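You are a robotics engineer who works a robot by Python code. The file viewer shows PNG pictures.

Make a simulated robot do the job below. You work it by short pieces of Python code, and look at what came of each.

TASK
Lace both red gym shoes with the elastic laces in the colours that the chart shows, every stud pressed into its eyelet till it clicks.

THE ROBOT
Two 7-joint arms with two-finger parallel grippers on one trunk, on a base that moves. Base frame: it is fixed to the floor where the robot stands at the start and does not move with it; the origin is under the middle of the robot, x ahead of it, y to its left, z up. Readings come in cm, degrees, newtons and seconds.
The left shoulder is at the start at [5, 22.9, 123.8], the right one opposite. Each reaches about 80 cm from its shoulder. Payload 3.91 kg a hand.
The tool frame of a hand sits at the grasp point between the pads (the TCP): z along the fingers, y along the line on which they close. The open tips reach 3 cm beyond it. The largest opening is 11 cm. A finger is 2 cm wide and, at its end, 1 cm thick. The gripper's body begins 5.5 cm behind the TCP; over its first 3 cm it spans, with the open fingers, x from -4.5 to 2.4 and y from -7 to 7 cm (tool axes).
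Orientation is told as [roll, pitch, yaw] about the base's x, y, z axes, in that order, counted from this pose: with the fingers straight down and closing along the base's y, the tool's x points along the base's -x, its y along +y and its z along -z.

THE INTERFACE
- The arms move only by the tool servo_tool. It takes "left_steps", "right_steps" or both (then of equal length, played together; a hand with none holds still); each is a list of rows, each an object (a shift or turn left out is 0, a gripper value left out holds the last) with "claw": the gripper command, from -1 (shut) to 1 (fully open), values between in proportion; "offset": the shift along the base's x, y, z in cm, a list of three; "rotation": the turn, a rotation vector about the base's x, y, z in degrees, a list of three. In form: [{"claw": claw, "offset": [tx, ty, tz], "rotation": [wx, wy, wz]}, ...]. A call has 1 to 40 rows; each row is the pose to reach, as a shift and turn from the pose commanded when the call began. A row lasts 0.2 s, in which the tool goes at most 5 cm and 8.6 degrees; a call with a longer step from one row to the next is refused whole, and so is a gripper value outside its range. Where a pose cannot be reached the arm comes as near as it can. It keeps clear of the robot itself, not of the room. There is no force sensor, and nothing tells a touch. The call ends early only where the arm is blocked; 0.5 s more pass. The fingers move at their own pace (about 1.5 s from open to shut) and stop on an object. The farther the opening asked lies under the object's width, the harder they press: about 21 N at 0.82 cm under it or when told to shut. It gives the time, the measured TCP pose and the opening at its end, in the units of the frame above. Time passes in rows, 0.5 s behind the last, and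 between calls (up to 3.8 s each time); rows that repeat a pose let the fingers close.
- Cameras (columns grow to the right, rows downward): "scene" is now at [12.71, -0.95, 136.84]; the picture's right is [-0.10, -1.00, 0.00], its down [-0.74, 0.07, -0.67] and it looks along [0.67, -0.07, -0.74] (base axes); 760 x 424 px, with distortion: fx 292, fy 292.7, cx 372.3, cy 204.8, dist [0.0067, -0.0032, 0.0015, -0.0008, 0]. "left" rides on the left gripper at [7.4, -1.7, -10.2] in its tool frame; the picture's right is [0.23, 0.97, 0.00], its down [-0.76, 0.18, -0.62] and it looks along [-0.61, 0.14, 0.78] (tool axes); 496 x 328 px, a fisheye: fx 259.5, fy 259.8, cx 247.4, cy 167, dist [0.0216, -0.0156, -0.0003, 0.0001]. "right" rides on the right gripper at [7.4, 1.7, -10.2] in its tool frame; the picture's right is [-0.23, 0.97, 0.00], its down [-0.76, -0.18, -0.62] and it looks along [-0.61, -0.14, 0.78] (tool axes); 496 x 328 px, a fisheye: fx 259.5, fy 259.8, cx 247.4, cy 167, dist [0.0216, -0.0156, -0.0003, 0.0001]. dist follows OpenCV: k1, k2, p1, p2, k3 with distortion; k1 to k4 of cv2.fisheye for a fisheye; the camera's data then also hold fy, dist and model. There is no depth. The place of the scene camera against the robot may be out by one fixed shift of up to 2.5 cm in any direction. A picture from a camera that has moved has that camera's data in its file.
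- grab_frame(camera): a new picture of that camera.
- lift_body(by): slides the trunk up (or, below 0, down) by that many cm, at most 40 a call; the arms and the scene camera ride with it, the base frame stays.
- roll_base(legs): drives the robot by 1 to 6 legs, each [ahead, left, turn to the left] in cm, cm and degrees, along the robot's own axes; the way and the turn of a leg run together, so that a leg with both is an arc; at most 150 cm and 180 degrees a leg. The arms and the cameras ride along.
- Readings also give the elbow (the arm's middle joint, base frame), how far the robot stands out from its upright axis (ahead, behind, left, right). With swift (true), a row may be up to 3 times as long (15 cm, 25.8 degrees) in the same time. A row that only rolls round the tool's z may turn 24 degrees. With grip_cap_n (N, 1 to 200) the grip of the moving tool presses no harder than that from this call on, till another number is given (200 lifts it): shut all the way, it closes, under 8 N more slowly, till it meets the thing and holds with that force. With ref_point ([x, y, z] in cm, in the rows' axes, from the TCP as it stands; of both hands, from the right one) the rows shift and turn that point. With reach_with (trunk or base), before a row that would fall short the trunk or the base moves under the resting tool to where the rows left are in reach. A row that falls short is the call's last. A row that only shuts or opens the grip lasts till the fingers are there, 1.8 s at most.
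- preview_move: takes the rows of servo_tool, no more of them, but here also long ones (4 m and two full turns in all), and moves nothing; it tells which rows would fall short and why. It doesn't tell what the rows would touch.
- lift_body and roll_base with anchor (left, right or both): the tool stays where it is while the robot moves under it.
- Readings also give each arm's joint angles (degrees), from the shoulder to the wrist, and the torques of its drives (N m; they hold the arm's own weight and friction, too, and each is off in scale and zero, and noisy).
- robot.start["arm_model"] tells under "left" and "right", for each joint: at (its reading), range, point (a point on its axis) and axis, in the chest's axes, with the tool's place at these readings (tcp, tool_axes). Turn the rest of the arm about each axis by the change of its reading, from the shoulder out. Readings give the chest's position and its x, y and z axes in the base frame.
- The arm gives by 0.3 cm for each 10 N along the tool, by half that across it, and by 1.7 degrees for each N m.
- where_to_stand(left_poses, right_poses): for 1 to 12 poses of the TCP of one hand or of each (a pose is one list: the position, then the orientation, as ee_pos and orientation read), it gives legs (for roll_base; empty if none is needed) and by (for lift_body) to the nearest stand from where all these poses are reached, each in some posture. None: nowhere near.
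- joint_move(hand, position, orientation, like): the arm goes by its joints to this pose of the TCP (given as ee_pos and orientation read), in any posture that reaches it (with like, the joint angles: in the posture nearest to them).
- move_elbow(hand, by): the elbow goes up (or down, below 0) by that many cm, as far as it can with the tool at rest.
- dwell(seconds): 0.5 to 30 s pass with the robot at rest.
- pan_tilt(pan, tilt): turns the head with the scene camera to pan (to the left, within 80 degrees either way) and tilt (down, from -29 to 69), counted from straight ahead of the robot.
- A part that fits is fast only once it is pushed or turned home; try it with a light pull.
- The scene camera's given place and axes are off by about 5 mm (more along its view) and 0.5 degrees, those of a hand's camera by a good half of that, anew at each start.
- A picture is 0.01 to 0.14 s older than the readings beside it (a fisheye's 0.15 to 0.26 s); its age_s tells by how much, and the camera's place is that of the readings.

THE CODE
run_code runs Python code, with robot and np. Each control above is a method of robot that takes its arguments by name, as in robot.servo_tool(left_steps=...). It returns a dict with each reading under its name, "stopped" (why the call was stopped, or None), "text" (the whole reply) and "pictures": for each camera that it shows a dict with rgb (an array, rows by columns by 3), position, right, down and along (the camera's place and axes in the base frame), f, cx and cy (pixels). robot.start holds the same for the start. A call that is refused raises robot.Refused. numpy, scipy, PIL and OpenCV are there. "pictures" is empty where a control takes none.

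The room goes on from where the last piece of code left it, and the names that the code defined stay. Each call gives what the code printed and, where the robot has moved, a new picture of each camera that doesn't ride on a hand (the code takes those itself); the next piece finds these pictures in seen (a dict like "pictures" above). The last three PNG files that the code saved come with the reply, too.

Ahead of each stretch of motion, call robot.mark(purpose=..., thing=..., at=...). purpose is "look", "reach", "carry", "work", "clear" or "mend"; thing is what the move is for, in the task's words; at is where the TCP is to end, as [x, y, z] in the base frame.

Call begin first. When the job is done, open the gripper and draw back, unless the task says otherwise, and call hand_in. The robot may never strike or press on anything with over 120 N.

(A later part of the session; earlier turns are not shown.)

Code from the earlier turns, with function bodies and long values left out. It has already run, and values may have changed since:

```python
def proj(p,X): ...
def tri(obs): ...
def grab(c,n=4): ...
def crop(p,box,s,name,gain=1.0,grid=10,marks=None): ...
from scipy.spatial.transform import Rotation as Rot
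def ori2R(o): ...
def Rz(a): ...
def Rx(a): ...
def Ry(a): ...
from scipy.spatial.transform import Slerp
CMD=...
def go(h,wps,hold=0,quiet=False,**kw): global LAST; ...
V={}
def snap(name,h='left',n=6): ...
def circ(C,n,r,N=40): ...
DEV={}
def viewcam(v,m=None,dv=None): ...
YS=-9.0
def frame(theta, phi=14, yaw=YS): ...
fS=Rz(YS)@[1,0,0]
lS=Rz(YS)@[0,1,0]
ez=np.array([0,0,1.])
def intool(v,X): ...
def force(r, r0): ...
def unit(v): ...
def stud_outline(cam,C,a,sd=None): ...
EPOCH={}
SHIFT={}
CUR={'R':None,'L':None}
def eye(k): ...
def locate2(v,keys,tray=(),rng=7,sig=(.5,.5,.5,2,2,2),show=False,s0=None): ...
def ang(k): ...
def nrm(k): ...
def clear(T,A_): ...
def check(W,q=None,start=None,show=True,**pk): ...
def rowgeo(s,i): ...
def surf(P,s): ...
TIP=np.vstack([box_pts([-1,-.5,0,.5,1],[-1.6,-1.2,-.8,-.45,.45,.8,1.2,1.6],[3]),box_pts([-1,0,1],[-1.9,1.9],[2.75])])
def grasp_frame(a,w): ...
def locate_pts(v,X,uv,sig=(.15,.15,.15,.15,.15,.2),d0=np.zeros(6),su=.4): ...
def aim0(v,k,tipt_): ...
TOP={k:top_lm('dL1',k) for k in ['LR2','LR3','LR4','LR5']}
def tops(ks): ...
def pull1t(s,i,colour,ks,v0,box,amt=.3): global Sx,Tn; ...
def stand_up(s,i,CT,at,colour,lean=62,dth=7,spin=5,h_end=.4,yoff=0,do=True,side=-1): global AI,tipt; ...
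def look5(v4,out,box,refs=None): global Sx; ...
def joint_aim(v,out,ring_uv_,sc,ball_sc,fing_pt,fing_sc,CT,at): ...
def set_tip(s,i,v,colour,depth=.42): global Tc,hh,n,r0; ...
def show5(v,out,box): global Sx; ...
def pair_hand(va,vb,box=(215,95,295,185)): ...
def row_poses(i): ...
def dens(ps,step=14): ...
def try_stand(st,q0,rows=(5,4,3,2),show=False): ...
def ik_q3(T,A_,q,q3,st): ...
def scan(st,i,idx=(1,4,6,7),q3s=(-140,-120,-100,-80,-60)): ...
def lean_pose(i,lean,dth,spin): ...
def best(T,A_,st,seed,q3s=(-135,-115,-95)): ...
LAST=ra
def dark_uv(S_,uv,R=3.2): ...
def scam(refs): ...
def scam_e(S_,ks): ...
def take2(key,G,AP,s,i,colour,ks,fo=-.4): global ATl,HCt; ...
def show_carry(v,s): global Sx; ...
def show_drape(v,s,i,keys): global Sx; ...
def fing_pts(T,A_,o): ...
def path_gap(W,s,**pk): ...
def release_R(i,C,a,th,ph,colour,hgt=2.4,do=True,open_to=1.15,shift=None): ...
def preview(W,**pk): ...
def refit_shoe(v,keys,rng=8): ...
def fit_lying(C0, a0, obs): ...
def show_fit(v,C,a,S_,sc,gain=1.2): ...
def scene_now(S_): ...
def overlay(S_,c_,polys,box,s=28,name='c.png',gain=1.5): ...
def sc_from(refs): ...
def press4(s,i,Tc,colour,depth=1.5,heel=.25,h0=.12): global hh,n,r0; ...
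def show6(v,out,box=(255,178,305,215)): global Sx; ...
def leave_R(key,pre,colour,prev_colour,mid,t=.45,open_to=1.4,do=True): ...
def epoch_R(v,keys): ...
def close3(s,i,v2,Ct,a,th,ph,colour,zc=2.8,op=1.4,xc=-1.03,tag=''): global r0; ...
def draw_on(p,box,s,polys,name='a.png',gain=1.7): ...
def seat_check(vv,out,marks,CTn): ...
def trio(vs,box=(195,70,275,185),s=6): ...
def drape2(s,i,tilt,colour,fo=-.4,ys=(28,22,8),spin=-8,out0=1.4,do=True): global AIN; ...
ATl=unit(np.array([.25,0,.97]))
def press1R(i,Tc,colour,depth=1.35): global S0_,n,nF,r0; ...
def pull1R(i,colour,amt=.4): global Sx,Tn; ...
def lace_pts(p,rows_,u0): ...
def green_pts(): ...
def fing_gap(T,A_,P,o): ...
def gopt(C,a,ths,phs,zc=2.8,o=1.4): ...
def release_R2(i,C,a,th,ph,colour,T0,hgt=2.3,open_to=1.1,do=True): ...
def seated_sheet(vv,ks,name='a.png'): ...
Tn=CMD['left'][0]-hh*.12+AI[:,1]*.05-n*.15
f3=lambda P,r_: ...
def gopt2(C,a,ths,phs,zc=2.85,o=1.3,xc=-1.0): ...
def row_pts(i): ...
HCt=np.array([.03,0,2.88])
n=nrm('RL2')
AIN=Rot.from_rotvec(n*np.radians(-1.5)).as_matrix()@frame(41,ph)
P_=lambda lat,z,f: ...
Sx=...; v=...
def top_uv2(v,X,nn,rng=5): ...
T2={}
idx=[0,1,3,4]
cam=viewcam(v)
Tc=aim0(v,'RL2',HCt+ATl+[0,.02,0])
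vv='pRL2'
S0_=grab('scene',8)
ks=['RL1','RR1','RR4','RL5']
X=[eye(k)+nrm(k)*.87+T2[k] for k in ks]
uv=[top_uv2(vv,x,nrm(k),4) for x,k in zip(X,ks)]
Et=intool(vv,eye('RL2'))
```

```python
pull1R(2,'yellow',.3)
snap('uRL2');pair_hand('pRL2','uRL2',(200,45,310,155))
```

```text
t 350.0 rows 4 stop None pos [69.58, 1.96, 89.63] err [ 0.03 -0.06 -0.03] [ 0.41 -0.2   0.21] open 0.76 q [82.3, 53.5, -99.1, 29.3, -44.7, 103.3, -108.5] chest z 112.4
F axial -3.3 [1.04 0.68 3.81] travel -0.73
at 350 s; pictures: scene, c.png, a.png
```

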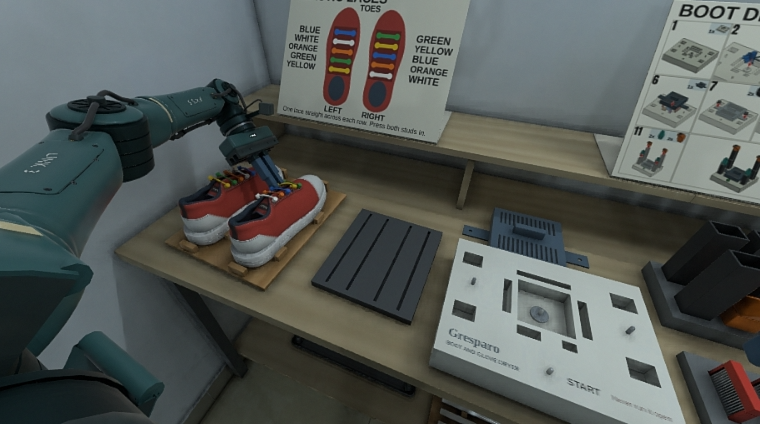

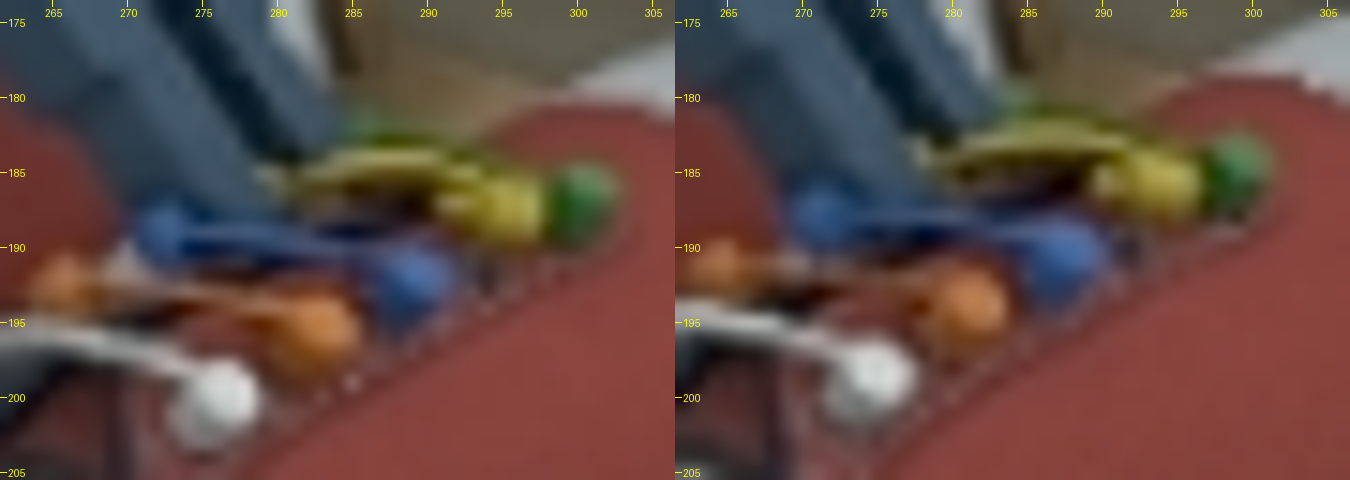

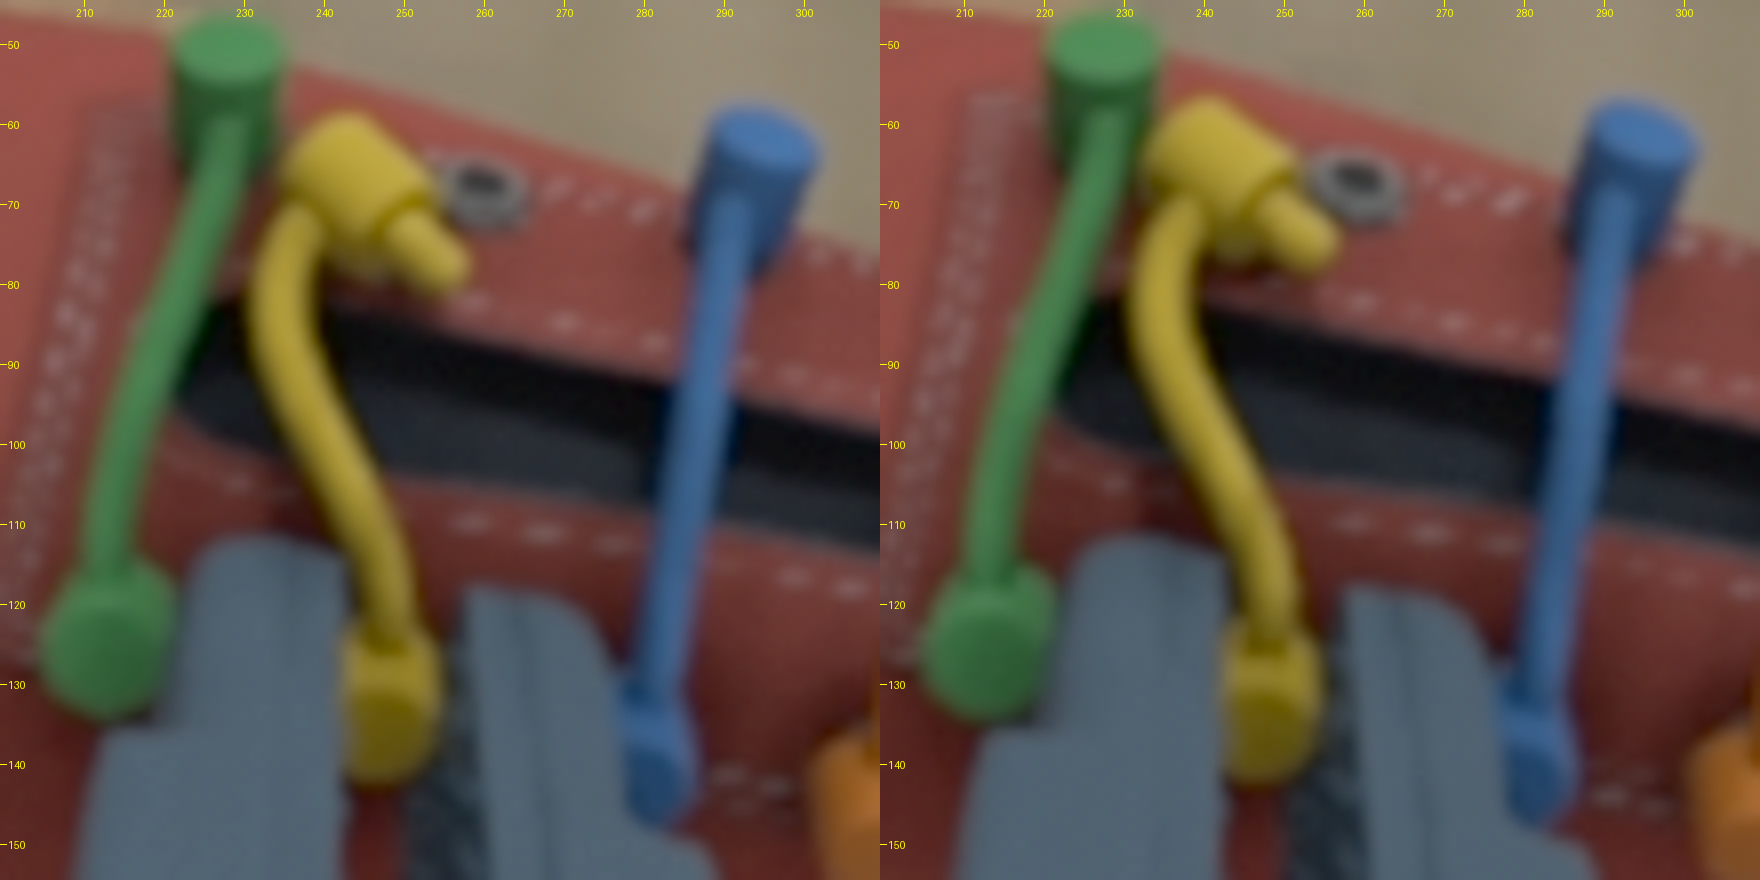

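```python
vv='uRL2';X=[eye(k)+nrm(k)*.87+T2[k] for k in ks];DEV[vv]=DEV['pRL2'][:6]-np.r_[V['uRL2']['cmd'][0]-V['pRL2']['cmd'][0],0,0,0];uv=[top_uv2(vv,x,nrm(k),4) for x,k in zip(X,ks)]
locate_pts(vv,X[1:]+[eye('RR2')],uv[1:]+[(259.3,68.1)],d0=DEV[vv],su=.5,sig=(.3,.3,.3,.6,.6,.6))
cam=viewcam(vv);print('eyelet in tool',intool(vv,eye('RL2')))
sc=sc_from([('RR2',292.2,190.3,0),('RR1',298.4,185.3,.55),('RR3',287.1,191,.55)])
med,out,sg,rid=rowgeo('R',2)
C,a=fit_lying(rid+fS*1.1-lS*1.6,unit(-fS+lS*.6+ez*.3),[(cam,0,(241.9,66.2),.5),(cam,.81,(253.2,74.8),.4),(sc,0,(294,185.8),.3),(sc,.81,(290.3,185.4),.3)])
print(f3(C,rid),'a in shoe',a@fS,a@lS,'to RR1 centre',np.linalg.norm(C-eye('RR1')-nrm('RR1')*.47));show_fit(vv,C,a,Sx,sc)
crop(Sx,(270,172,310,202),26,'c.png',1.2,grid=5)
for hu,su in[((238,70),(292.6,184.3)),((234.3,80),(289.5,183)),((236,93),(286,182.6)),((241.5,105),(282.5,183)),((247,118),(279.5,183.8))]:
    P,e=tri([(cam,*hu),(sc,*su)]);print(f3(P,rid),e,(P[2]-surf(P,'R')).round(2))
```

```text
uRL2 [ 0.08 -0.32 -0.18 -0.09  1.22  0.53] [ 1.7  1.4  2.1 -6.1 -2.4  1.8 -1.1  2.7]
eyelet in tool [0.11 0.01 3.25]
scene shift [-1.35 -2.21]
C [69.33 -3.95 87.8 ] a [-0.7   0.64  0.32] elev 19 over surf [0.47] res [ 0.9  0.5 -0.9 -0.8 -0.7 -0.8 -0.4  1. ]
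[ 1.13 -1.55 -0.23] a in shoe -0.790130686452652 0.5225285397647674 to RR1 centre 1.1045018666431659
[ 1.34 -1.15 -0.13] [0.05, 0.05] [0.46]
[ 1.4  -0.38 -0.04] [0.13, 0.13] [0.44]
[ 1.17  0.37 -0.01] [0.14, 0.14] [0.44]
[ 0.72  0.97 -0.03] [0.14, 0.14] [0.46]
[ 0.27  1.54 -0.15] [0.08, 0.08] [0.55]
at 350 s; pictures: a.png, c.png
```

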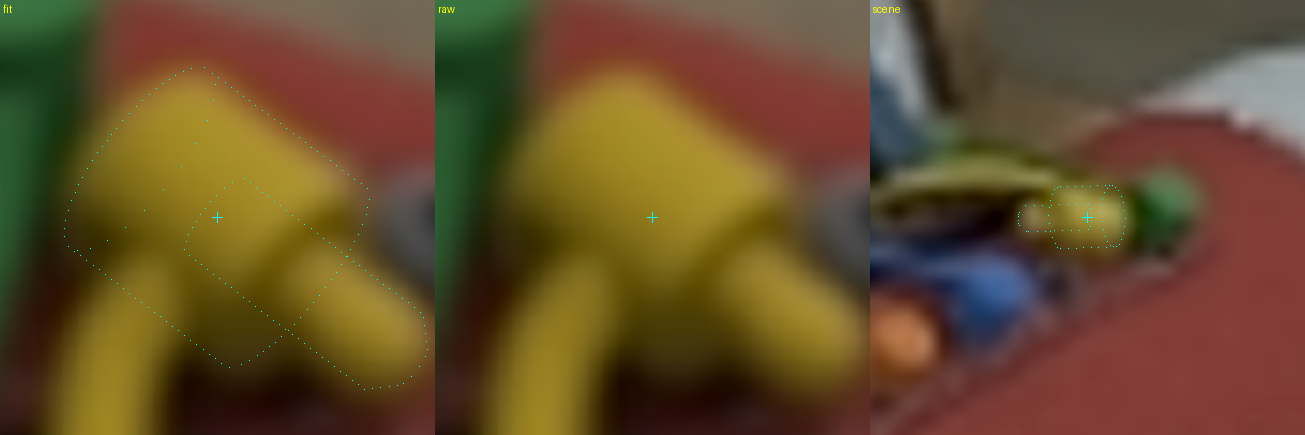

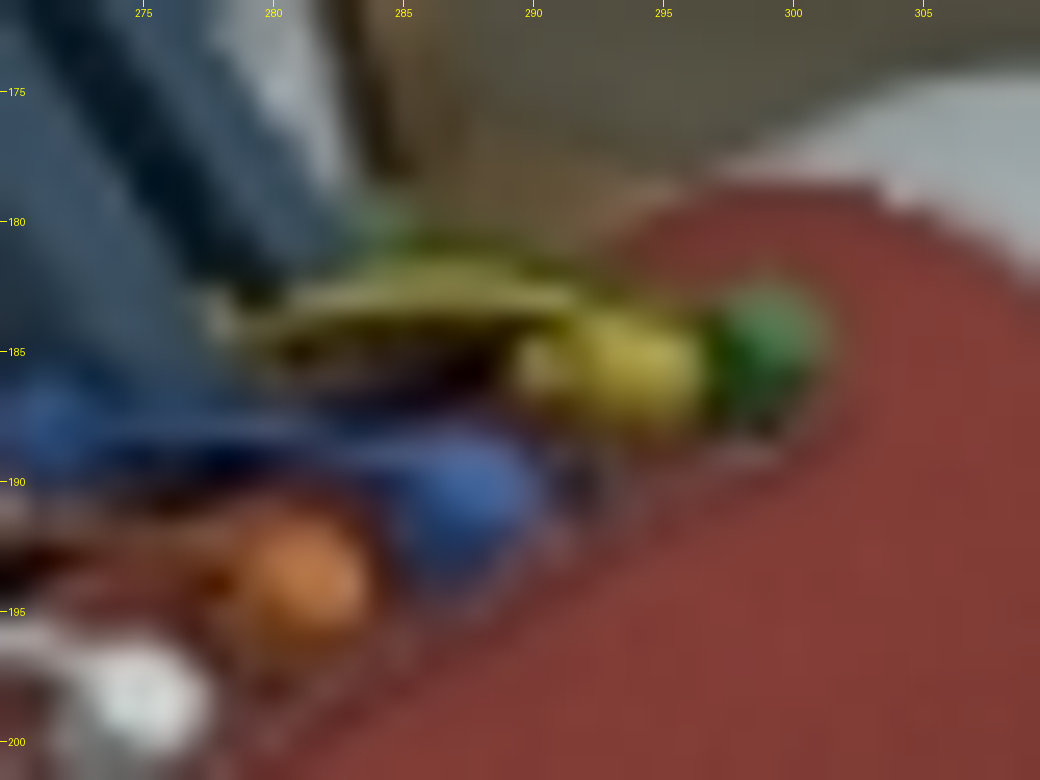

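```python
def tool_at(psi,ph,th):
    # tool x points away from the pin; psi: the pin's turn outward from the heel direction
    return Rz(YS+psi)@Ry(ph)@Rx(-th)@ori2R([0,0,180])
A_=tool_at(-22,-20,-6);print(A_[:,0]@fS,A_[:,0]@lS,A_[:,2],(A_.T@a).round(2),grasp_frame(unit(-fS-lS*.3),-frame(-10,15)[:,2])[:,0],tool_at(17,15,-10)[:,0])
G_=green_pts();hd=G_[75:];lc_=G_[:75]
def clr(T_,A_,o):
    P=(TIP[:40]+np.outer(np.sign(TIP[:40,1]),[0,o/2-.45,0]))@A_.T+T_;gp=P[:,2]-surf(P,'R');ce=np.array([-1,-o/2,3])@A_.T+T_
    return 'tip %.2f inner corner %.2f ring %.2f head %.2f lace %.2f blue %.2f'%(gp.min(),(ce[2]-surf(ce,'R'))[0],fing_gap(T_,A_,circ(eye('RR2')+nrm('RR2')*.1,nrm('RR2'),.35,16),o),fing_gap(T_,A_,hd,o),fing_gap(T_,A_,lc_,o),fing_gap(T_,A_,row_pts(3),o))
for psi in(-30,-20):
    for ph in(-10,-20,-30):
        for th in(-5,-12):
            A_=tool_at(psi,ph,th);T_=C-A_@[-1.22,0,2.8];print(psi,ph,th,clr(T_,A_,1.3))
T0=Tn+n*.1;A2=tool_at(-22,-18,-8);T2_=C-A2@[-1.0,0,5.0];T1=T0-AIN[:,2]*1.7+ez*.2;sl=Slerp([0,1],Rot.from_matrix([AIN,A2]))
W=[(T1,AIN,1.0,.4),(T1*.6+T2_*.4+ez*.6,sl(.35).as_matrix(),1.6),(T2_,A2,2.0)]
check(W);print(path_gap(W,'R'));r_=preview(W)
```

```text
0.8712678262482447 -0.35201505153067963 [ 0.35 -0.09 -0.93] [-0.76 -0.25 -0.6 ] [ 0.97  0.18 -0.19] [ 0.96  0.13 -0.26]
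-30 -10 -5 tip 0.34 inner corner 0.34 ring 0.77 head 0.19 lace -0.02 blue 1.74
-30 -10 -12 tip 0.41 inner corner 0.41 ring 0.77 head 0.12 lace 0.12 blue 1.73
-30 -20 -5 tip 0.39 inner corner 0.39 ring 0.80 head 0.29 lace 0.05 blue 1.53
-30 -20 -12 tip 0.45 inner corner 0.45 ring 0.80 head 0.21 lace 0.20 blue 1.52
-30 -30 -5 tip 0.44 inner corner 0.44 ring 0.82 head 0.39 lace 0.11 blue 1.27
-30 -30 -12 tip 0.49 inner corner 0.49 ring 0.82 head 0.31 lace 0.25 blue 1.27
-20 -10 -5 tip 0.29 inner corner 0.29 ring 0.89 head 0.03 lace 0.01 blue 2.04
-20 -10 -12 tip 0.36 inner corner 0.36 ring 0.89 head -0.02 lace 0.11 blue 2.04
-20 -20 -5 tip 0.34 inner corner 0.34 ring 0.91 head 0.14 lace 0.12 blue 1.81
-20 -20 -12 tip 0.40 inner corner 0.40 ring 0.91 head 0.06 lace 0.24 blue 1.81
-20 -30 -5 tip 0.38 inner corner 0.38 ring 0.92 head 0.26 lace 0.20 blue 1.52
-20 -30 -12 tip 0.44 inner corner 0.44 ring 0.92 head 0.18 lace 0.33 blue 1.52
13 {'wall': 8.6, 'shoe': 3.0, 'shelf': 11.8, 'box': 9.0, 'elbow': 12.4, 'ikerr': 0.0} [ 102.   76. -108.  102.  -99.   67.   10.]
[2.0, 9, 2.6, 2.1, 1.7, 1.4, 1.2, 1.2, 1.3, 1.5, 1.8, 2.0, 2.1]
every row is in reach
at 350 s; pictures: scene
```

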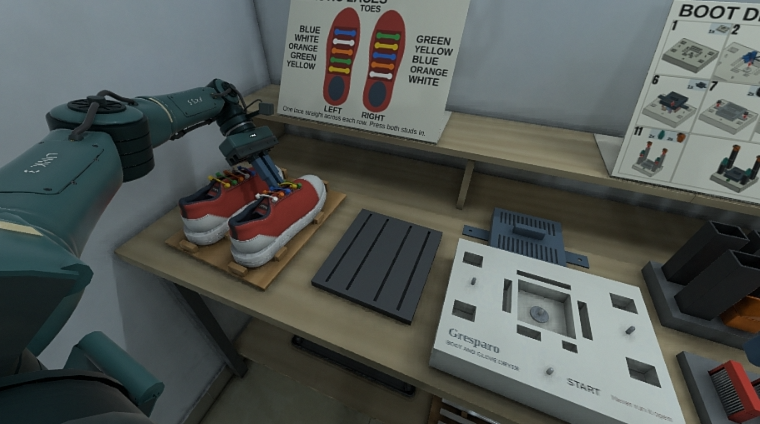

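```python
robot.mark(purpose='clear',thing='yellow lace',at=T1.tolist())
r=go('left',[(T0,AIN,None),(T0,AIN,1.0)],hold=1)
robot.mark(purpose='reach',thing='yellow lace, loose stud',at=T2_.tolist())
r=go('left',W,hold=2);v='lR2';snap(v);print(r['left_elbow'])
e='R'+str(len(SHIFT)+1);SHIFT[e]=SHIFT[CUR['R']].copy();CUR['R']=e;EPOCH[v]=dict(CUR);cam=viewcam(v)
crop(V[v],(150,50,330,190),6,'a.png',1.5,grid=10,marks=proj(cam,[eye('R'+c_+'%d'%j) for j in range(1,6) for c_ in'LR']))
Sx=grab('scene',8);crop(Sx,(262,172,312,209),22,'c.png',1.2,grid=5)
```

```text
t 351.2 rows 3 stop None pos [69.66, 1.89, 89.56] err [0.16 0.01 0.04] [-0.19  0.03 -0.09] open 1.0 q [81.9, 52.5, -99.0, 27.5, -44.4, 104.3, -109.2] chest z 112.4
t 354.4 rows 15 stop None pos [68.59, -4.31, 92.88] err [ 0.12 -0.07  0.06] [ 0.01 -0.36  0.16] open 1.98 q [107.2, 75.2, -113.1, 101.8, -98.1, 65.9, 10.5] chest z 112.37
[37.42, 12.71, 114.55]
at 354 s; pictures: scene, a.png, c.png
```

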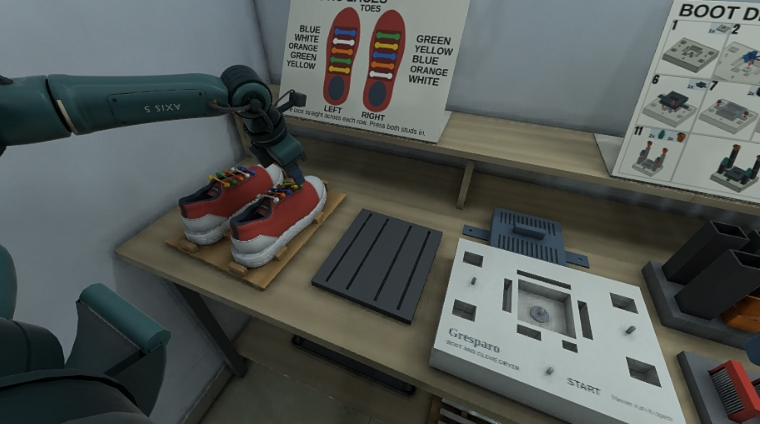

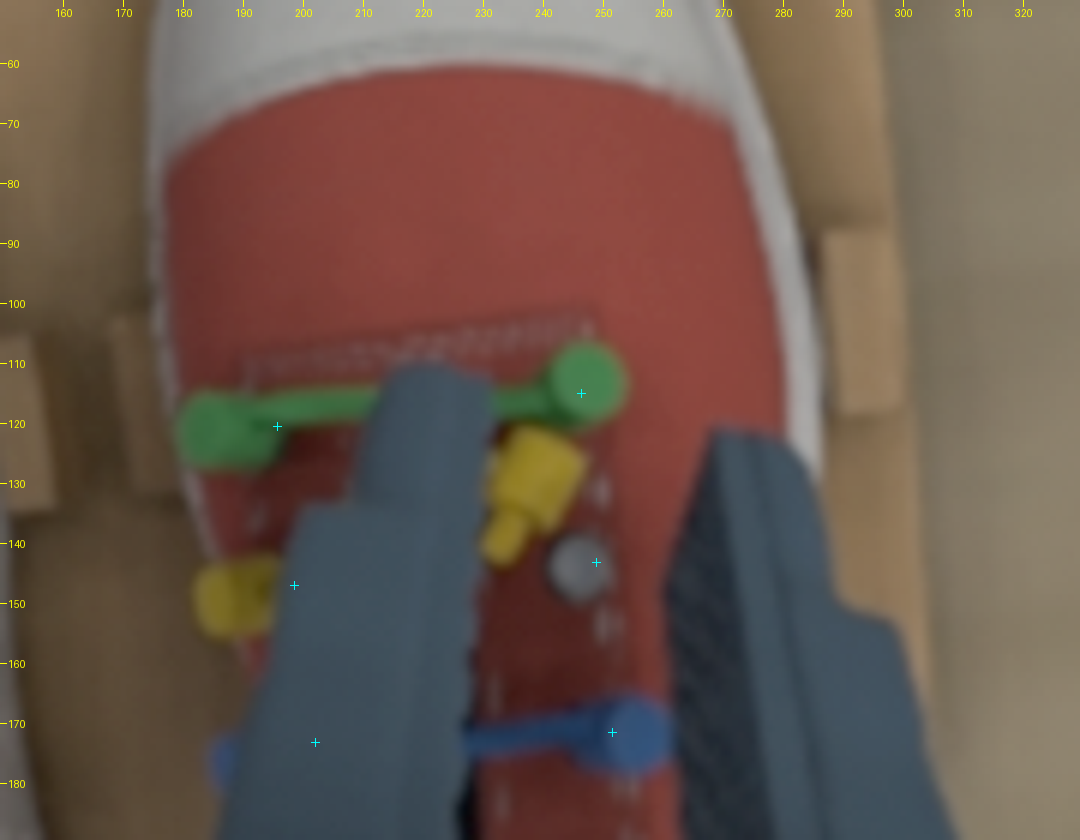

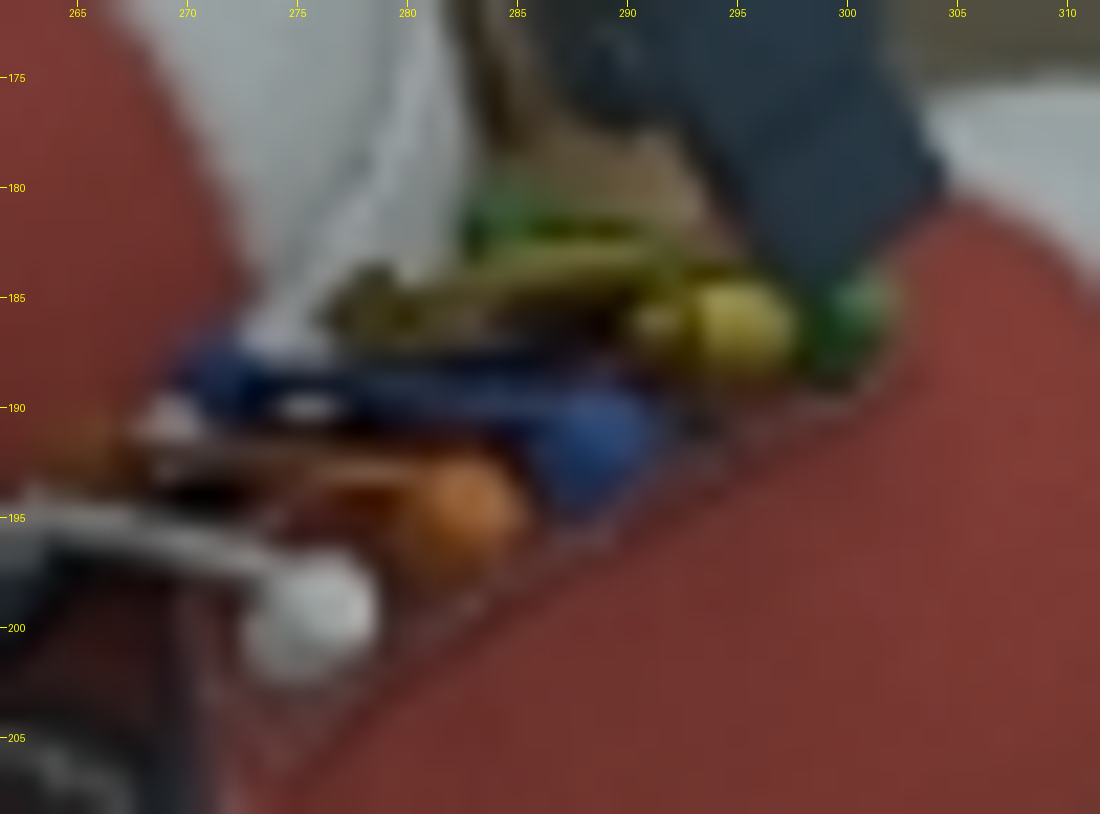

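```python
import inspect
print(CUR,SHIFT[CUR['R']],EPOCH.get('lR2'),DEV.get('lR2'))
crop(V['lR2'],(200,85,300,190),9,'a.png',1.3,grid=10)
crop(Sx,(262,172,312,209),20,'c.png',1.3,grid=5)
```

```text
{'R': 'R19', 'L': 'L11'} [ 0.04 -0.06 -0.01 -0.03  0.   -0.22] {'R': 'R19', 'L': 'L11'} None
at 354 s; pictures: a.png, c.png
```

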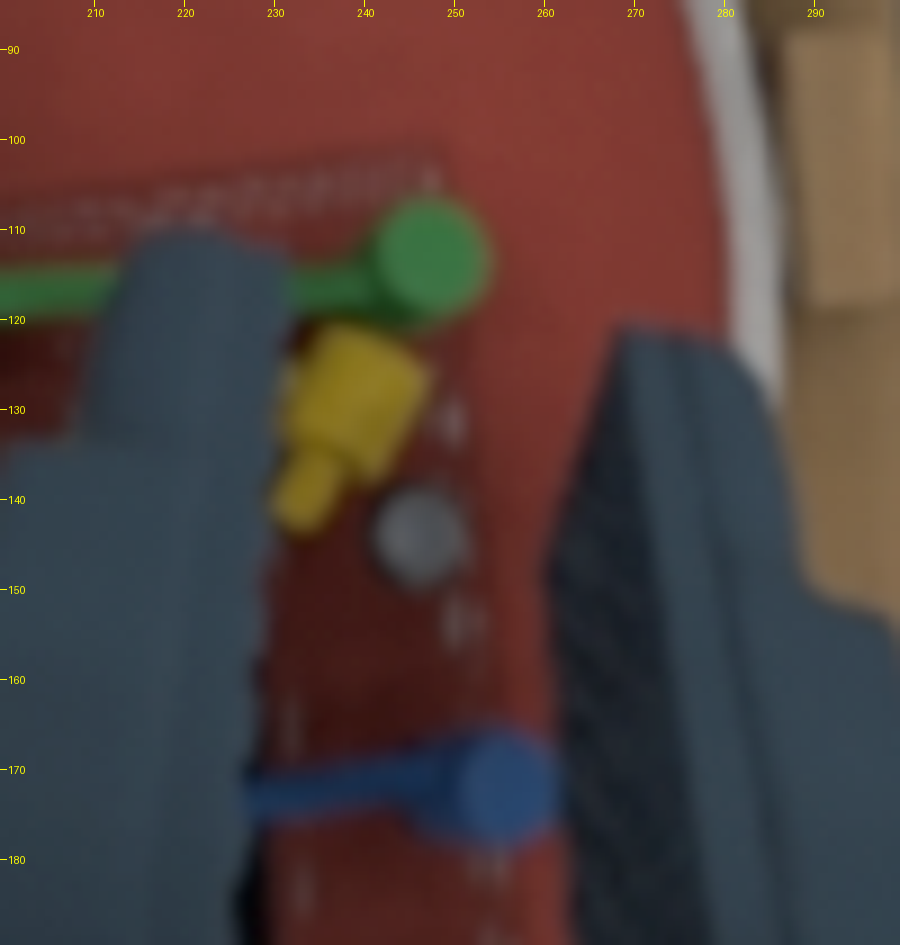

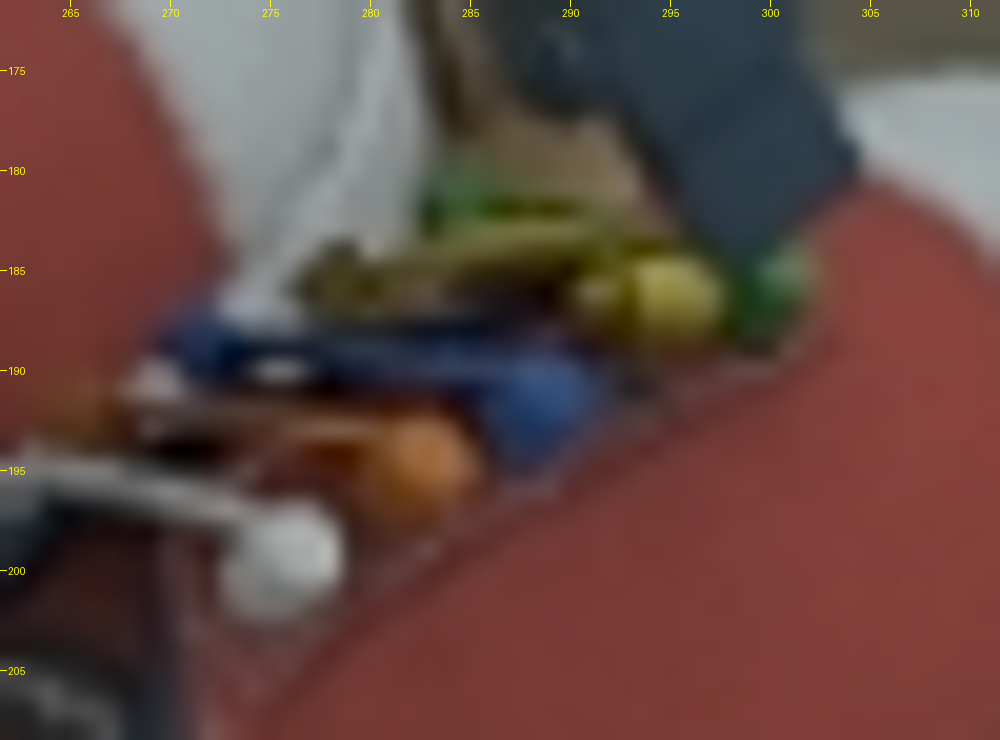

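```python
v='lR2'
print(TOP)
X=np.r_[tops(['RR1']),[eye('RR2')+nrm('RR2')*.05]]
print(proj(viewcam(v,dv=np.zeros(6)),X))
locate2(v,['RR2'],rng=8,sig=(.3,.3,.3,.2,.2,.3))
print(DEV[v],proj(viewcam(v),X), proj(viewcam(v),eye('RR3')+nrm('RR3')*.87), top_uv2(v,X[0],nrm('RR1')), top_uv2(v,eye('RR3')+nrm('RR3')*.87,nrm('RR3')))
print(np.array(V[v]['ee'][0])-V[v]['cmd'][0])
print('eyes',{k:f3(eye(k),rid) for k in ['RR1','RR2','RR3','RL1','RL2','RL3']}, nrm('RR2'), ang('RR2'),YS,fS,lS)
```

```text
{'LR2': array([0.07, 0.06, 0.06]), 'LR3': array([0.03, 0.02, 0.03]), 'LR4': array([ 0.08, -0.02, -0.02]), 'LR5': array([ 0.08, -0.03, -0.05]), 'RR1': array([ 0.15, -0.01, -0.03])}
[[251.04 110.62]
 [249.28 143.18]]
[ 0.02 -0.21 -0.03 -0.01 -0.    0.  ] [[248.05 111.74]
 [246.39 144.27]] [[255.88 172.8 ]] [247.85 112.94] [256.28 172.1 ]
[ 0.12 -0.07  0.06]
eyes {'RR1': array([ 1.88, -1.87, -1.06]), 'RR2': array([-0.02, -1.84, -0.54]), 'RR3': array([-1.91, -1.83,  0.01]), 'RL1': array([ 1.92,  1.82, -1.25]), 'RL2': array([ 0.02,  1.84, -0.86]), 'RL3': array([-1.87,  1.83, -0.52])} [ 0.13 -0.57  0.81] (-33, 15) -9.0 [ 0.99 -0.16  0.  ] [0.16 0.99 0.  ]
at 354 s; pictures: none, as the robot has not moved
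```

```python
refit_shoe(v,['RR2'],rng=8)
cam=viewcam(v)
sc=sc_from([('RR3',288.3,191.2,.6),('RR5',275.8,199.2,.6),('RR4',282.5,194.7,.6)])
print(proj(sc,[eye('RR2'),eye('RR1')+nrm('RR1')*.6]))
C,a=fit_lying(C,a,[(cam,0,(238.7,129.3),.4),(cam,.85,(233.2,140.3),.4),(sc,0,(294.9,186.3),.4),(sc,.85,(291.2,186),.4)])
print(f3(C,rid),np.degrees(np.arctan2(-(a@lS),-(a@fS))))
show_fit(v,C,a,Sx,sc)
print(len(hd),f3(hd.mean(0),rid),len(lc_),[f3(p,rid).tolist() for p in lc_[::max(1,len(lc_)//8)]])
```

```text
R19 [ 0.01  0.12  0.   -0.   -0.    0.04] [-0.   -0.02 -0.   -0.    0.    0.  ] read [ 0.12 -0.07  0.06]
scene shift [ 0.77 -1.74]
[[293.13 190.16]
 [299.94 185.51]]
C [69.3  -3.69 87.67] a [-0.67  0.62  0.41] elev 24 over surf [0.31] res [ 0.  -0.  -0.   0.  -0.1 -0.1 -0.1  0.1]
[ 1.06 -1.3  -0.36] -33.63260841248492
144 [ 2.12  0.03 -0.7 ] 75 [[2.08, -1.15, -0.27], [2.14, -0.78, -0.23], [2.2, -0.43, -0.24], [2.23, -0.12, -0.33], [2.19, 0.14, -0.53], [2.22, 0.47, -0.53], [2.27, 0.83, -0.45], [2.29, 1.18, -0.38], [2.22, 1.48, -0.42]]
at 354 s; pictures: a.png
```

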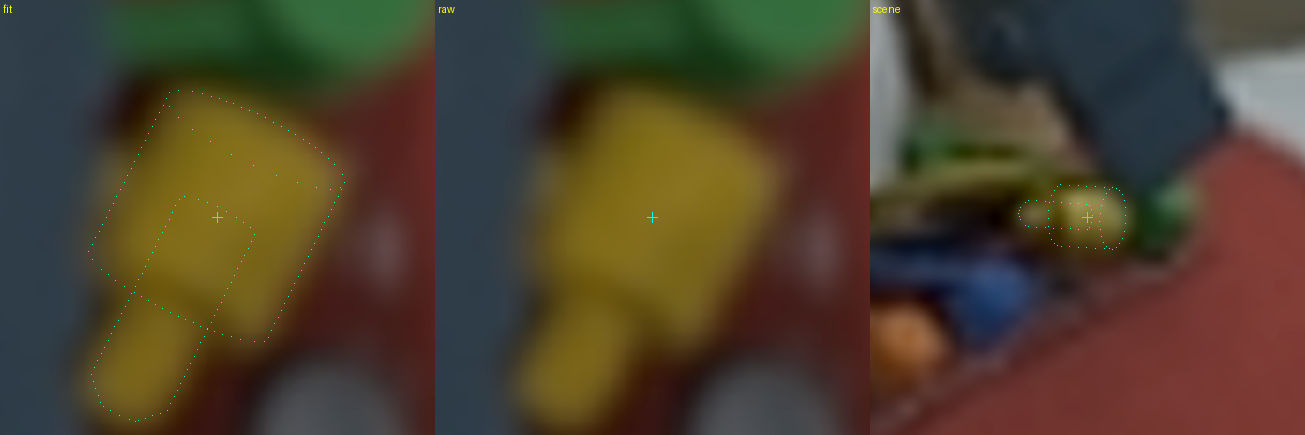

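```python
sc=sc_from([('RR2',293,191,.03)])
C,a=fit_lying(C,a,[(cam,0,(238.5,129.4),.4),(cam,.85,(233.2,140.0),.4),(sc,0,(294.9,186.3),.4),(sc,.85,(291.2,186),.4)])
print(f3(C,rid),np.degrees(np.arctan2(-(a@lS),-(a@fS))))
G=green_pts();lc_=G[:75];hd=G[75:]
T0,A0=CMD['left'][:2];print('now',A0.T@(C-T0),A0.T@a)
for psi,ph,th in [(-30,-20,-8),(-25,-20,-8),(-20,-20,-8),(-25,-25,-8),(-25,-15,-8),(-25,-20,-15),(-25,-20,0),(-35,-20,-8)]:
    A_=tool_at(psi,ph,th)
    for xc,zc in[(-1.2,2.8),(-1.05,2.8),(-1.2,2.65)]:
        T_=C-A_@[xc,0,zc];print(psi,ph,th,xc,zc,clr(T_,A_,1.3),'at',(A_.T@a).round(2))
def surf3(t,l): 
    P=rid+fS*t+lS*l;return (surf(P,'R')[0]-rid[2]).round(2)
for t in(2.5,2,1.5,1,.5,0,-.5,-1,-1.5): print(t,[surf3(t,l) for l in(-3,-2.5,-2,-1.5,-1,-.5,0,.5,1,1.8)])
```

```text
scene shift [ 0.58 -0.82]
C [69.34 -3.71 87.86] a [-0.64  0.59  0.5 ] elev 30 over surf [0.51] res [ 0.2 -0.5 -0.1  0.3 -0.5  0.3 -0.2 -0.3]
[ 1.1  -1.31 -0.17] -33.488224665111936
now [-1.09 -0.22  4.94] [-0.65 -0.27 -0.71]
-30 -20 -8 -1.2 2.8 tip 0.45 inner corner 0.45 ring 0.80 head 0.25 lace 0.16 blue 1.52 at [-0.64 -0.16 -0.75]
-30 -20 -8 -1.05 2.8 tip 0.35 inner corner 0.35 ring 0.65 head 0.25 lace 0.16 blue 1.37 at [-0.64 -0.16 -0.75]
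-30 -20 -8 -1.2 2.65 tip 0.33 inner corner 0.33 ring 0.80 head 0.14 lace 0.01 blue 1.52 at [-0.64 -0.16 -0.75]
-25 -20 -8 -1.2 2.8 tip 0.43 inner corner 0.43 ring 0.86 head 0.18 lace 0.19 blue 1.67 at [-0.64 -0.23 -0.74]
-25 -20 -8 -1.05 2.8 tip 0.32 inner corner 0.32 ring 0.71 head 0.18 lace 0.19 blue 1.52 at [-0.64 -0.23 -0.74]
-25 -20 -8 -1.2 2.65 tip 0.31 inner corner 0.31 ring 0.86 head 0.08 lace 0.04 blue 1.67 at [-0.64 -0.23 -0.74]
-20 -20 -8 -1.2 2.8 tip 0.40 inner corner 0.40 ring 0.92 head 0.13 lace 0.22 blue 1.82 at [-0.62 -0.31 -0.72]
-20 -20 -8 -1.05 2.8 tip 0.30 inner corner 0.30 ring 0.77 head 0.13 lace 0.22 blue 1.67 at [-0.62 -0.31 -0.72]
-20 -20 -8 -1.2 2.65 tip 0.28 inner corner 0.28 ring 0.92 head 0.01 lace 0.07 blue 1.82 at [-0.62 -0.31 -0.72]
-25 -25 -8 -1.2 2.8 tip 0.45 inner corner 0.45 ring 0.88 head 0.24 lace 0.22 blue 1.55 at [-0.57 -0.24 -0.79]
-25 -25 -8 -1.05 2.8 tip 0.33 inner corner 0.33 ring 0.73 head 0.24 lace 0.22 blue 1.40 at [-0.57 -0.24 -0.79]
-25 -25 -8 -1.2 2.65 tip 0.34 inner corner 0.34 ring 0.88 head 0.11 lace 0.07 blue 1.55 at [-0.57 -0.24 -0.79]
-25 -15 -8 -1.2 2.8 tip 0.41 inner corner 0.41 ring 0.85 head 0.13 lace 0.15 blue 1.78 at [-0.7  -0.22 -0.68]
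-25 -15 -8 -1.05 2.8 tip 0.31 inner corner 0.31 ring 0.70 head 0.13 lace 0.15 blue 1.63 at [-0.7  -0.22 -0.68]
-25 -15 -8 -1.2 2.65 tip 0.28 inner corner 0.28 ring 0.85 head 0.02 lace -0.00 blue 1.78 at [-0.7  -0.22 -0.68]
-25 -20 -15 -1.2 2.8 tip 0.50 inner corner 0.50 ring 0.86 head 0.10 lace 0.30 blue 1.67 at [-0.64 -0.32 -0.7 ]
-25 -20 -15 -1.05 2.8 tip 0.39 inner corner 0.39 ring 0.71 head 0.10 lace 0.30 blue 1.52 at [-0.64 -0.32 -0.7 ]
-25 -20 -15 -1.2 2.65 tip 0.37 inner corner 0.37 ring 0.86 head -0.01 lace 0.15 blue 1.67 at [-0.64 -0.32 -0.7 ]
-25 -20 0 -1.2 2.8 tip 0.34 inner corner 0.36 ring 0.86 head 0.27 lace 0.03 blue 1.68 at [-0.64 -0.13 -0.76]
-25 -20 0 -1.05 2.8 tip 0.24 inner corner 0.25 ring 0.71 head 0.27 lace 0.03 blue 1.53 at [-0.64 -0.13 -0.76]
-25 -20 0 -1.2 2.65 tip 0.22 inner corner 0.24 ring 0.86 head 0.16 lace -0.12 blue 1.68 at [-0.64 -0.13 -0.76]
-35 -20 -8 -1.2 2.8 tip 0.48 inner corner 0.48 ring 0.74 head 0.33 lace 0.13 blue 1.38 at [-0.64 -0.08 -0.76]
-35 -20 -8 -1.05 2.8 tip 0.37 inner corner 0.37 ring 0.59 head 0.33 lace 0.13 blue 1.23 at [-0.64 -0.08 -0.76]
-35 -20 -8 -1.2 2.65 tip 0.36 inner corner 0.36 ring 0.74 head 0.23 lace -0.02 blue 1.38 at [-0.64 -0.08 -0.76]
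2.5 [np.float64(-3.15), np.float64(-2.18), np.float64(-1.56), np.float64(-1.17), np.float64(-0.94), np.float64(-0.83), np.float64(-0.8), np.float64(-0.83), np.float64(-0.93), np.float64(-1.3)]
2 [np.float64(-3.06), np.float64(-2.08), np.float64(-1.44), np.float64(-1.04), np.float64(-0.81), np.float64(-0.7), np.float64(-0.67), np.float64(-0.7), np.float64(-0.81), np.float64(-1.18)]
1.5 [np.float64(-3.02), np.float64(-1.99), np.float64(-1.32), np.float64(-0.91), np.float64(-0.67), np.float64(-0.55), np.float64(-0.52), np.float64(-0.56), np.float64(-0.67), np.float64(-1.06)]
1 [np.float64(-3.0), np.float64(-1.91), np.float64(-1.2), np.float64(-0.76), np.float64(-0.51), np.float64(-0.39), np.float64(-0.36), np.float64(-0.4), np.float64(-0.52), np.float64(-0.94)]
0.5 [np.float64(-2.98), np.float64(-1.83), np.float64(-1.08), np.float64(-0.62), np.float64(-0.36), np.float64(-0.23), np.float64(-0.2), np.float64(-0.25), np.float64(-0.38), np.float64(-0.82)]
0 [np.float64(-2.96), np.float64(-1.74), np.float64(-0.96), np.float64(-0.48), np.float64(-0.2), np.float64(-0.07), np.float64(-0.04), np.float64(-0.1), np.float64(-0.24), np.float64(-0.71)]
-0.5 [np.float64(-2.94), np.float64(-1.65), np.float64(-0.83), np.float64(-0.33), np.float64(-0.04), np.float64(0.09), np.float64(0.12), np.float64(0.06), np.float64(-0.09), np.float64(-0.6)]
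-1 [np.float64(-2.91), np.float64(-1.56), np.float64(-0.7), np.float64(-0.17), np.float64(0.12), np.float64(0.26), np.float64(0.28), np.float64(0.21), np.float64(0.05), np.float64(-0.49)]
-1.5 [np.float64(-2.88), np.float64(-1.47), np.float64(-0.57), np.float64(-0.02), np.float64(0.29), np.float64(0.42), np.float64(0.44), np.float64(0.37), np.float64(0.19), np.float64(-0.39)]
at 354 s; pictures: none, as the robot has not moved
```

```python
def onsurf(t,l,h=.45):
    P=rid+fS*t+lS*l;z=surf(P,'R')[0];gx=(surf(P+fS*.1,'R')[0]-surf(P-fS*.1,'R')[0])/.2;gl=(surf(P+lS*.1,'R')[0]-surf(P-lS*.1,'R')[0])/.2
    P=P.copy();P[2]=z+h*np.sqrt(1+gx**2+gl**2);return P
def clrs(T_,A_,o):
    P=(TIP[:40]+np.outer(np.sign(TIP[:40,1]),[0,o/2-.45,0]))@A_.T+T_;gp=P[:,2]-surf(P,'R')
    return np.array([gp.min(),fing_gap(T_,A_,circ(eye('RR2')+nrm('RR2')*.1,nrm('RR2'),.35,16),o),fing_gap(T_,A_,hd,o),fing_gap(T_,A_,lc_,o),fing_gap(T_,A_,row_pts(3),o)])
for t,l in[(1.1,-1.33),(.7,-1.45),(.35,-1.55),(0,-1.6),(-.3,-1.6),(-.5,-1.6)]:
    Ch=onsurf(t,l);print('head',f3(Ch,rid))
    for psi in(-30,-15,0,10):
        best=None
        for ph in range(-25,21,3):
            for th in(-25,-20,-15,-10,-5,0):
                A_=tool_at(psi,ph,th);T_=Ch-A_@[-1.15,0,2.75];c_=clrs(T_,A_,1.3)
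                if c_[0]>.1 and c_[1]>.03 and c_[2]>.06 and c_[3]>0: 
                    if best is None or ph>best[0] or c_[2:4].min()>best[2][2:4].min(): best=(ph,th,c_)
        print('   psi',psi,best)
```

```text
head [ 1.1  -1.33 -0.16]
   psi -30 (17, -25, array([0.23, 0.5 , 0.07, 0.01, 1.95]))
   psi -15 (-16, 0, array([0.2 , 0.92, 0.1 , 0.01, 2.  ]))
   psi 0 None
   psi 10 None
head [ 0.7  -1.45 -0.09]
   psi -30 (5, -25, array([0.4 , 0.32, 0.07, 0.3 , 1.58]))
   psi -15 (-1, -5, array([0.17, 0.57, 0.06, 0.  , 1.92]))
   psi 0 (-13, -5, array([0.13, 0.75, 0.06, 0.26, 1.98]))
   psi 10 (-22, -10, array([0.17, 0.85, 0.07, 0.56, 1.85]))
head [ 0.35 -1.55 -0.04]
   psi -30 (2, -25, array([0.47, 0.18, 0.07, 0.49, 1.3 ]))
   psi -15 (14, -25, array([0.36, 0.18, 0.15, 0.06, 1.72]))
   psi 0 (-10, -10, array([0.15, 0.52, 0.1 , 0.38, 1.72]))
   psi 10 (-13, -10, array([0.1 , 0.57, 0.06, 0.47, 1.74]))
head [ 0.   -1.6   0.04]
   psi -30 (5, -25, array([0.46, 0.17, 0.08, 0.58, 1.04]))
   psi -15 (11, -25, array([0.35, 0.17, 0.09, 0.2 , 1.37]))
   psi 0 (-4, -10, array([0.11, 0.43, 0.09, 0.31, 1.47]))
   psi 10 (-10, -15, array([0.15, 0.4 , 0.07, 0.58, 1.47]))
head [-0.3  -1.6   0.14]
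   psi -30 (8, -25, array([0.45, 0.23, 0.09, 0.63, 0.79]))
   psi -15 (17, -25, array([0.34, 0.19, 0.06, 0.07, 1.09]))
   psi 0 (20, -25, array([0.16, 0.17, 0.07, 0.07, 1.27]))
   psi 10 (-7, -15, array([0.14, 0.41, 0.09, 0.66, 1.23]))
head [-0.5 -1.6  0.2]
   psi -30 (11, -25, array([0.45, 0.33, 0.07, 0.61, 0.62]))
   psi -15 (20, -25, array([0.33, 0.22, 0.12, 0.07, 0.89]))
   psi 0 (20, -25, array([0.16, 0.16, 0.21, 0.28, 1.06]))
   psi 10 (-4, -15, array([0.13, 0.39, 0.07, 0.72, 1.07]))
at 354 s; pictures: none, as the robot has not moved
```

```python
def sweep_pose(t,l,psi,ph,th,o,xc=-1.2,ig=.2):
    Ch=onsurf(t,l);A_=tool_at(psi,ph,th);T_=Ch-A_@[xc,0,2.75]
    for _ in range(3):
        ce=np.array([-1,-o/2-.25,3])@A_.T+T_;T_=T_+A_[:,2]*(ce[2]-surf(ce,'R')[0]-ig)
    return T_,A_,(A_.T@(Ch-T_))[2]
for t,l,psis in[(1.1,-1.33,(-38,-30)),(.7,-1.45,(-30,-22)),(.35,-1.55,(-22,-14)),(0,-1.6,(-18,-10,0)),(-.3,-1.6,(-15,-7,0))]:
    print('head',t,l)
    for psi in psis:
        R_=[]
        for ph in range(-25,21,3):
            for th in(-25,-20,-15,-10,-5,0):
                T_,A_,zc=sweep_pose(t,l,psi,ph,th,1.45);c_=clrs(T_,A_,1.45)
                if c_[0]>.08 and c_[1]>.03 and c_[2]>.1 and c_[3]>-.03: R_.append((ph,th,round(zc,2),c_[:4]))
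        print('   psi',psi,R_[-1:],R_[len(R_)//2:len(R_)//2+1])
```

```text
head 1.1 -1.33
   psi -38 [] []
   psi -30 [] []
head 0.7 -1.45
   psi -30 [(-4, -10, np.float64(2.56), array([ 0.17,  0.45,  0.14, -0.02]))] [(-16, -25, np.float64(2.17), array([ 0.09,  0.55,  0.15, -0.01]))]
   psi -22 [(-1, -5, np.float64(2.71), array([ 0.2 ,  0.55,  0.27, -0.02]))] [(-13, -10, np.float64(2.56), array([0.18, 0.61, 0.24, 0.12]))]
head 0.35 -1.55
   psi -22 [(5, -15, np.float64(2.6), array([0.16, 0.26, 0.1 , 0.01]))] [(-10, -25, np.float64(2.33), array([0.12, 0.36, 0.2 , 0.24]))]
   psi -14 [(5, -5, np.float64(2.83), array([0.2 , 0.55, 0.25, 0.01]))] [(-10, -10, np.float64(2.68), array([0.2 , 0.5 , 0.32, 0.32]))]
head 0 -1.6
   psi -18 [(8, -25, np.float64(2.47), array([0.12, 0.1 , 0.11, 0.05]))] [(-10, -15, np.float64(2.58), array([0.18, 0.32, 0.37, 0.49]))]
   psi -10 [(8, -5, np.float64(2.89), array([0.2 , 0.59, 0.24, 0.  ]))] [(-10, -5, np.float64(2.82), array([0.19, 0.61, 0.58, 0.52]))]
   psi 0 [(8, 0, np.float64(3.03), array([ 0.15,  0.65,  0.18, -0.01]))] [(-13, -15, np.float64(2.7), array([0.2 , 0.43, 0.24, 0.65]))]
head -0.3 -1.6
   psi -15 [(11, -10, np.float64(2.78), array([ 0.2 ,  0.46,  0.12, -0.01]))] [(-7, -15, np.float64(2.62), array([0.18, 0.34, 0.45, 0.57]))]
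   psi -7 [(11, 0, np.float64(3.0), array([ 0.16,  0.61,  0.28, -0.02]))] [(-7, -20, np.float64(2.59), array([0.16, 0.23, 0.17, 0.54]))]
   psi 0 [(11, 0, np.float64(3.04), array([0.15, 0.67, 0.13, 0.08]))] [(-13, -10, np.float64(2.79), array([0.2 , 0.56, 0.52, 0.82]))]
at 354 s; pictures: none, as the robot has not moved
```

```python
SW=[sweep_pose(1.1,-1.33,-32,-22,-10,1.45,xc=-1.22,ig=.36),sweep_pose(.8,-1.42,-28,-14,-10,1.45,ig=.22),sweep_pose(.35,-1.55,-18,-4,-10,1.45,ig=.19),sweep_pose(0,-1.6,-12,4,-10,1.45,ig=.19)]
for T_,A_,zc in SW: print(round(zc,2),clrs(T_,A_,1.45),clear(T_,A_))
T_,A_,_=SW[0]
W=[(T_-A_[:,2]*.8,A_,1.5),(T_,A_,1.45,.3)]
check(W+[(t_,a_,None) for t_,a_,_ in SW[1:]])
robot.mark(purpose='reach',thing='yellow lace, loose stud',at=T_.tolist());r0=LAST
go('left',W,hold=2);print(force(LAST,r0))
v='sw0';snap(v);EPOCH[v]=dict(CUR);DEV[v]=np.zeros(6);cam=viewcam(v)
Sx=grab('scene',6)
crop(V[v],(190,70,290,175),9,'a.png',1.4,grid=10,marks=list(proj(cam,np.r_[tops(['RR1']),[C,C+a*.85,eye('RR2')]])))
crop(Sx,(262,172,312,209),20,'c.png',1.3,grid=5)
```

```text
2.55 [ 0.34  0.81  0.19 -0.03  1.44] {'wall': np.float64(25.022625580406036), 'shoe': np.float64(3.616013137797168), 'shelf': np.float64(15.85304958028155), 'box': np.float64(9.0)}
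2.52 [0.2  0.62 0.3  0.04 1.52] {'wall': np.float64(26.152548824996323), 'shoe': np.float64(4.784135432113956), 'shelf': np.float64(14.227196720146196), 'box': np.float64(9.0)}
2.67 [0.18 0.43 0.29 0.18 1.57] {'wall': np.float64(26.945561777063418), 'shoe': np.float64(6.291537153838561), 'shelf': np.float64(12.093867127255606), 'box': np.float64(9.0)}
2.76 [0.19 0.44 0.27 0.12 1.43] {'wall': np.float64(27.333700141467567), 'shoe': np.float64(7.332092411002662), 'shelf': np.float64(10.483863604339447), 'box': np.float64(9.0)}
9 {'wall': 25.0, 'shoe': 3.6, 'shelf': 10.5, 'box': 9.0, 'elbow': 12.4, 'ikerr': 0.0} [ 104.   58. -116.   84.  -90.   83.   16.]
t 355.6 rows 5 stop None pos [69.24, -4.18, 90.62] err [ 0.05  0.01 -0.04] [ 0.4   0.18 -0.03] open 1.48 q [103.5, 76.8, -113.4, 101.0, -98.3, 57.1, -0.4] chest z 112.37
[ 0.27 -0.01  0.87]
at 356 s; pictures: scene, a.png, c.png
```

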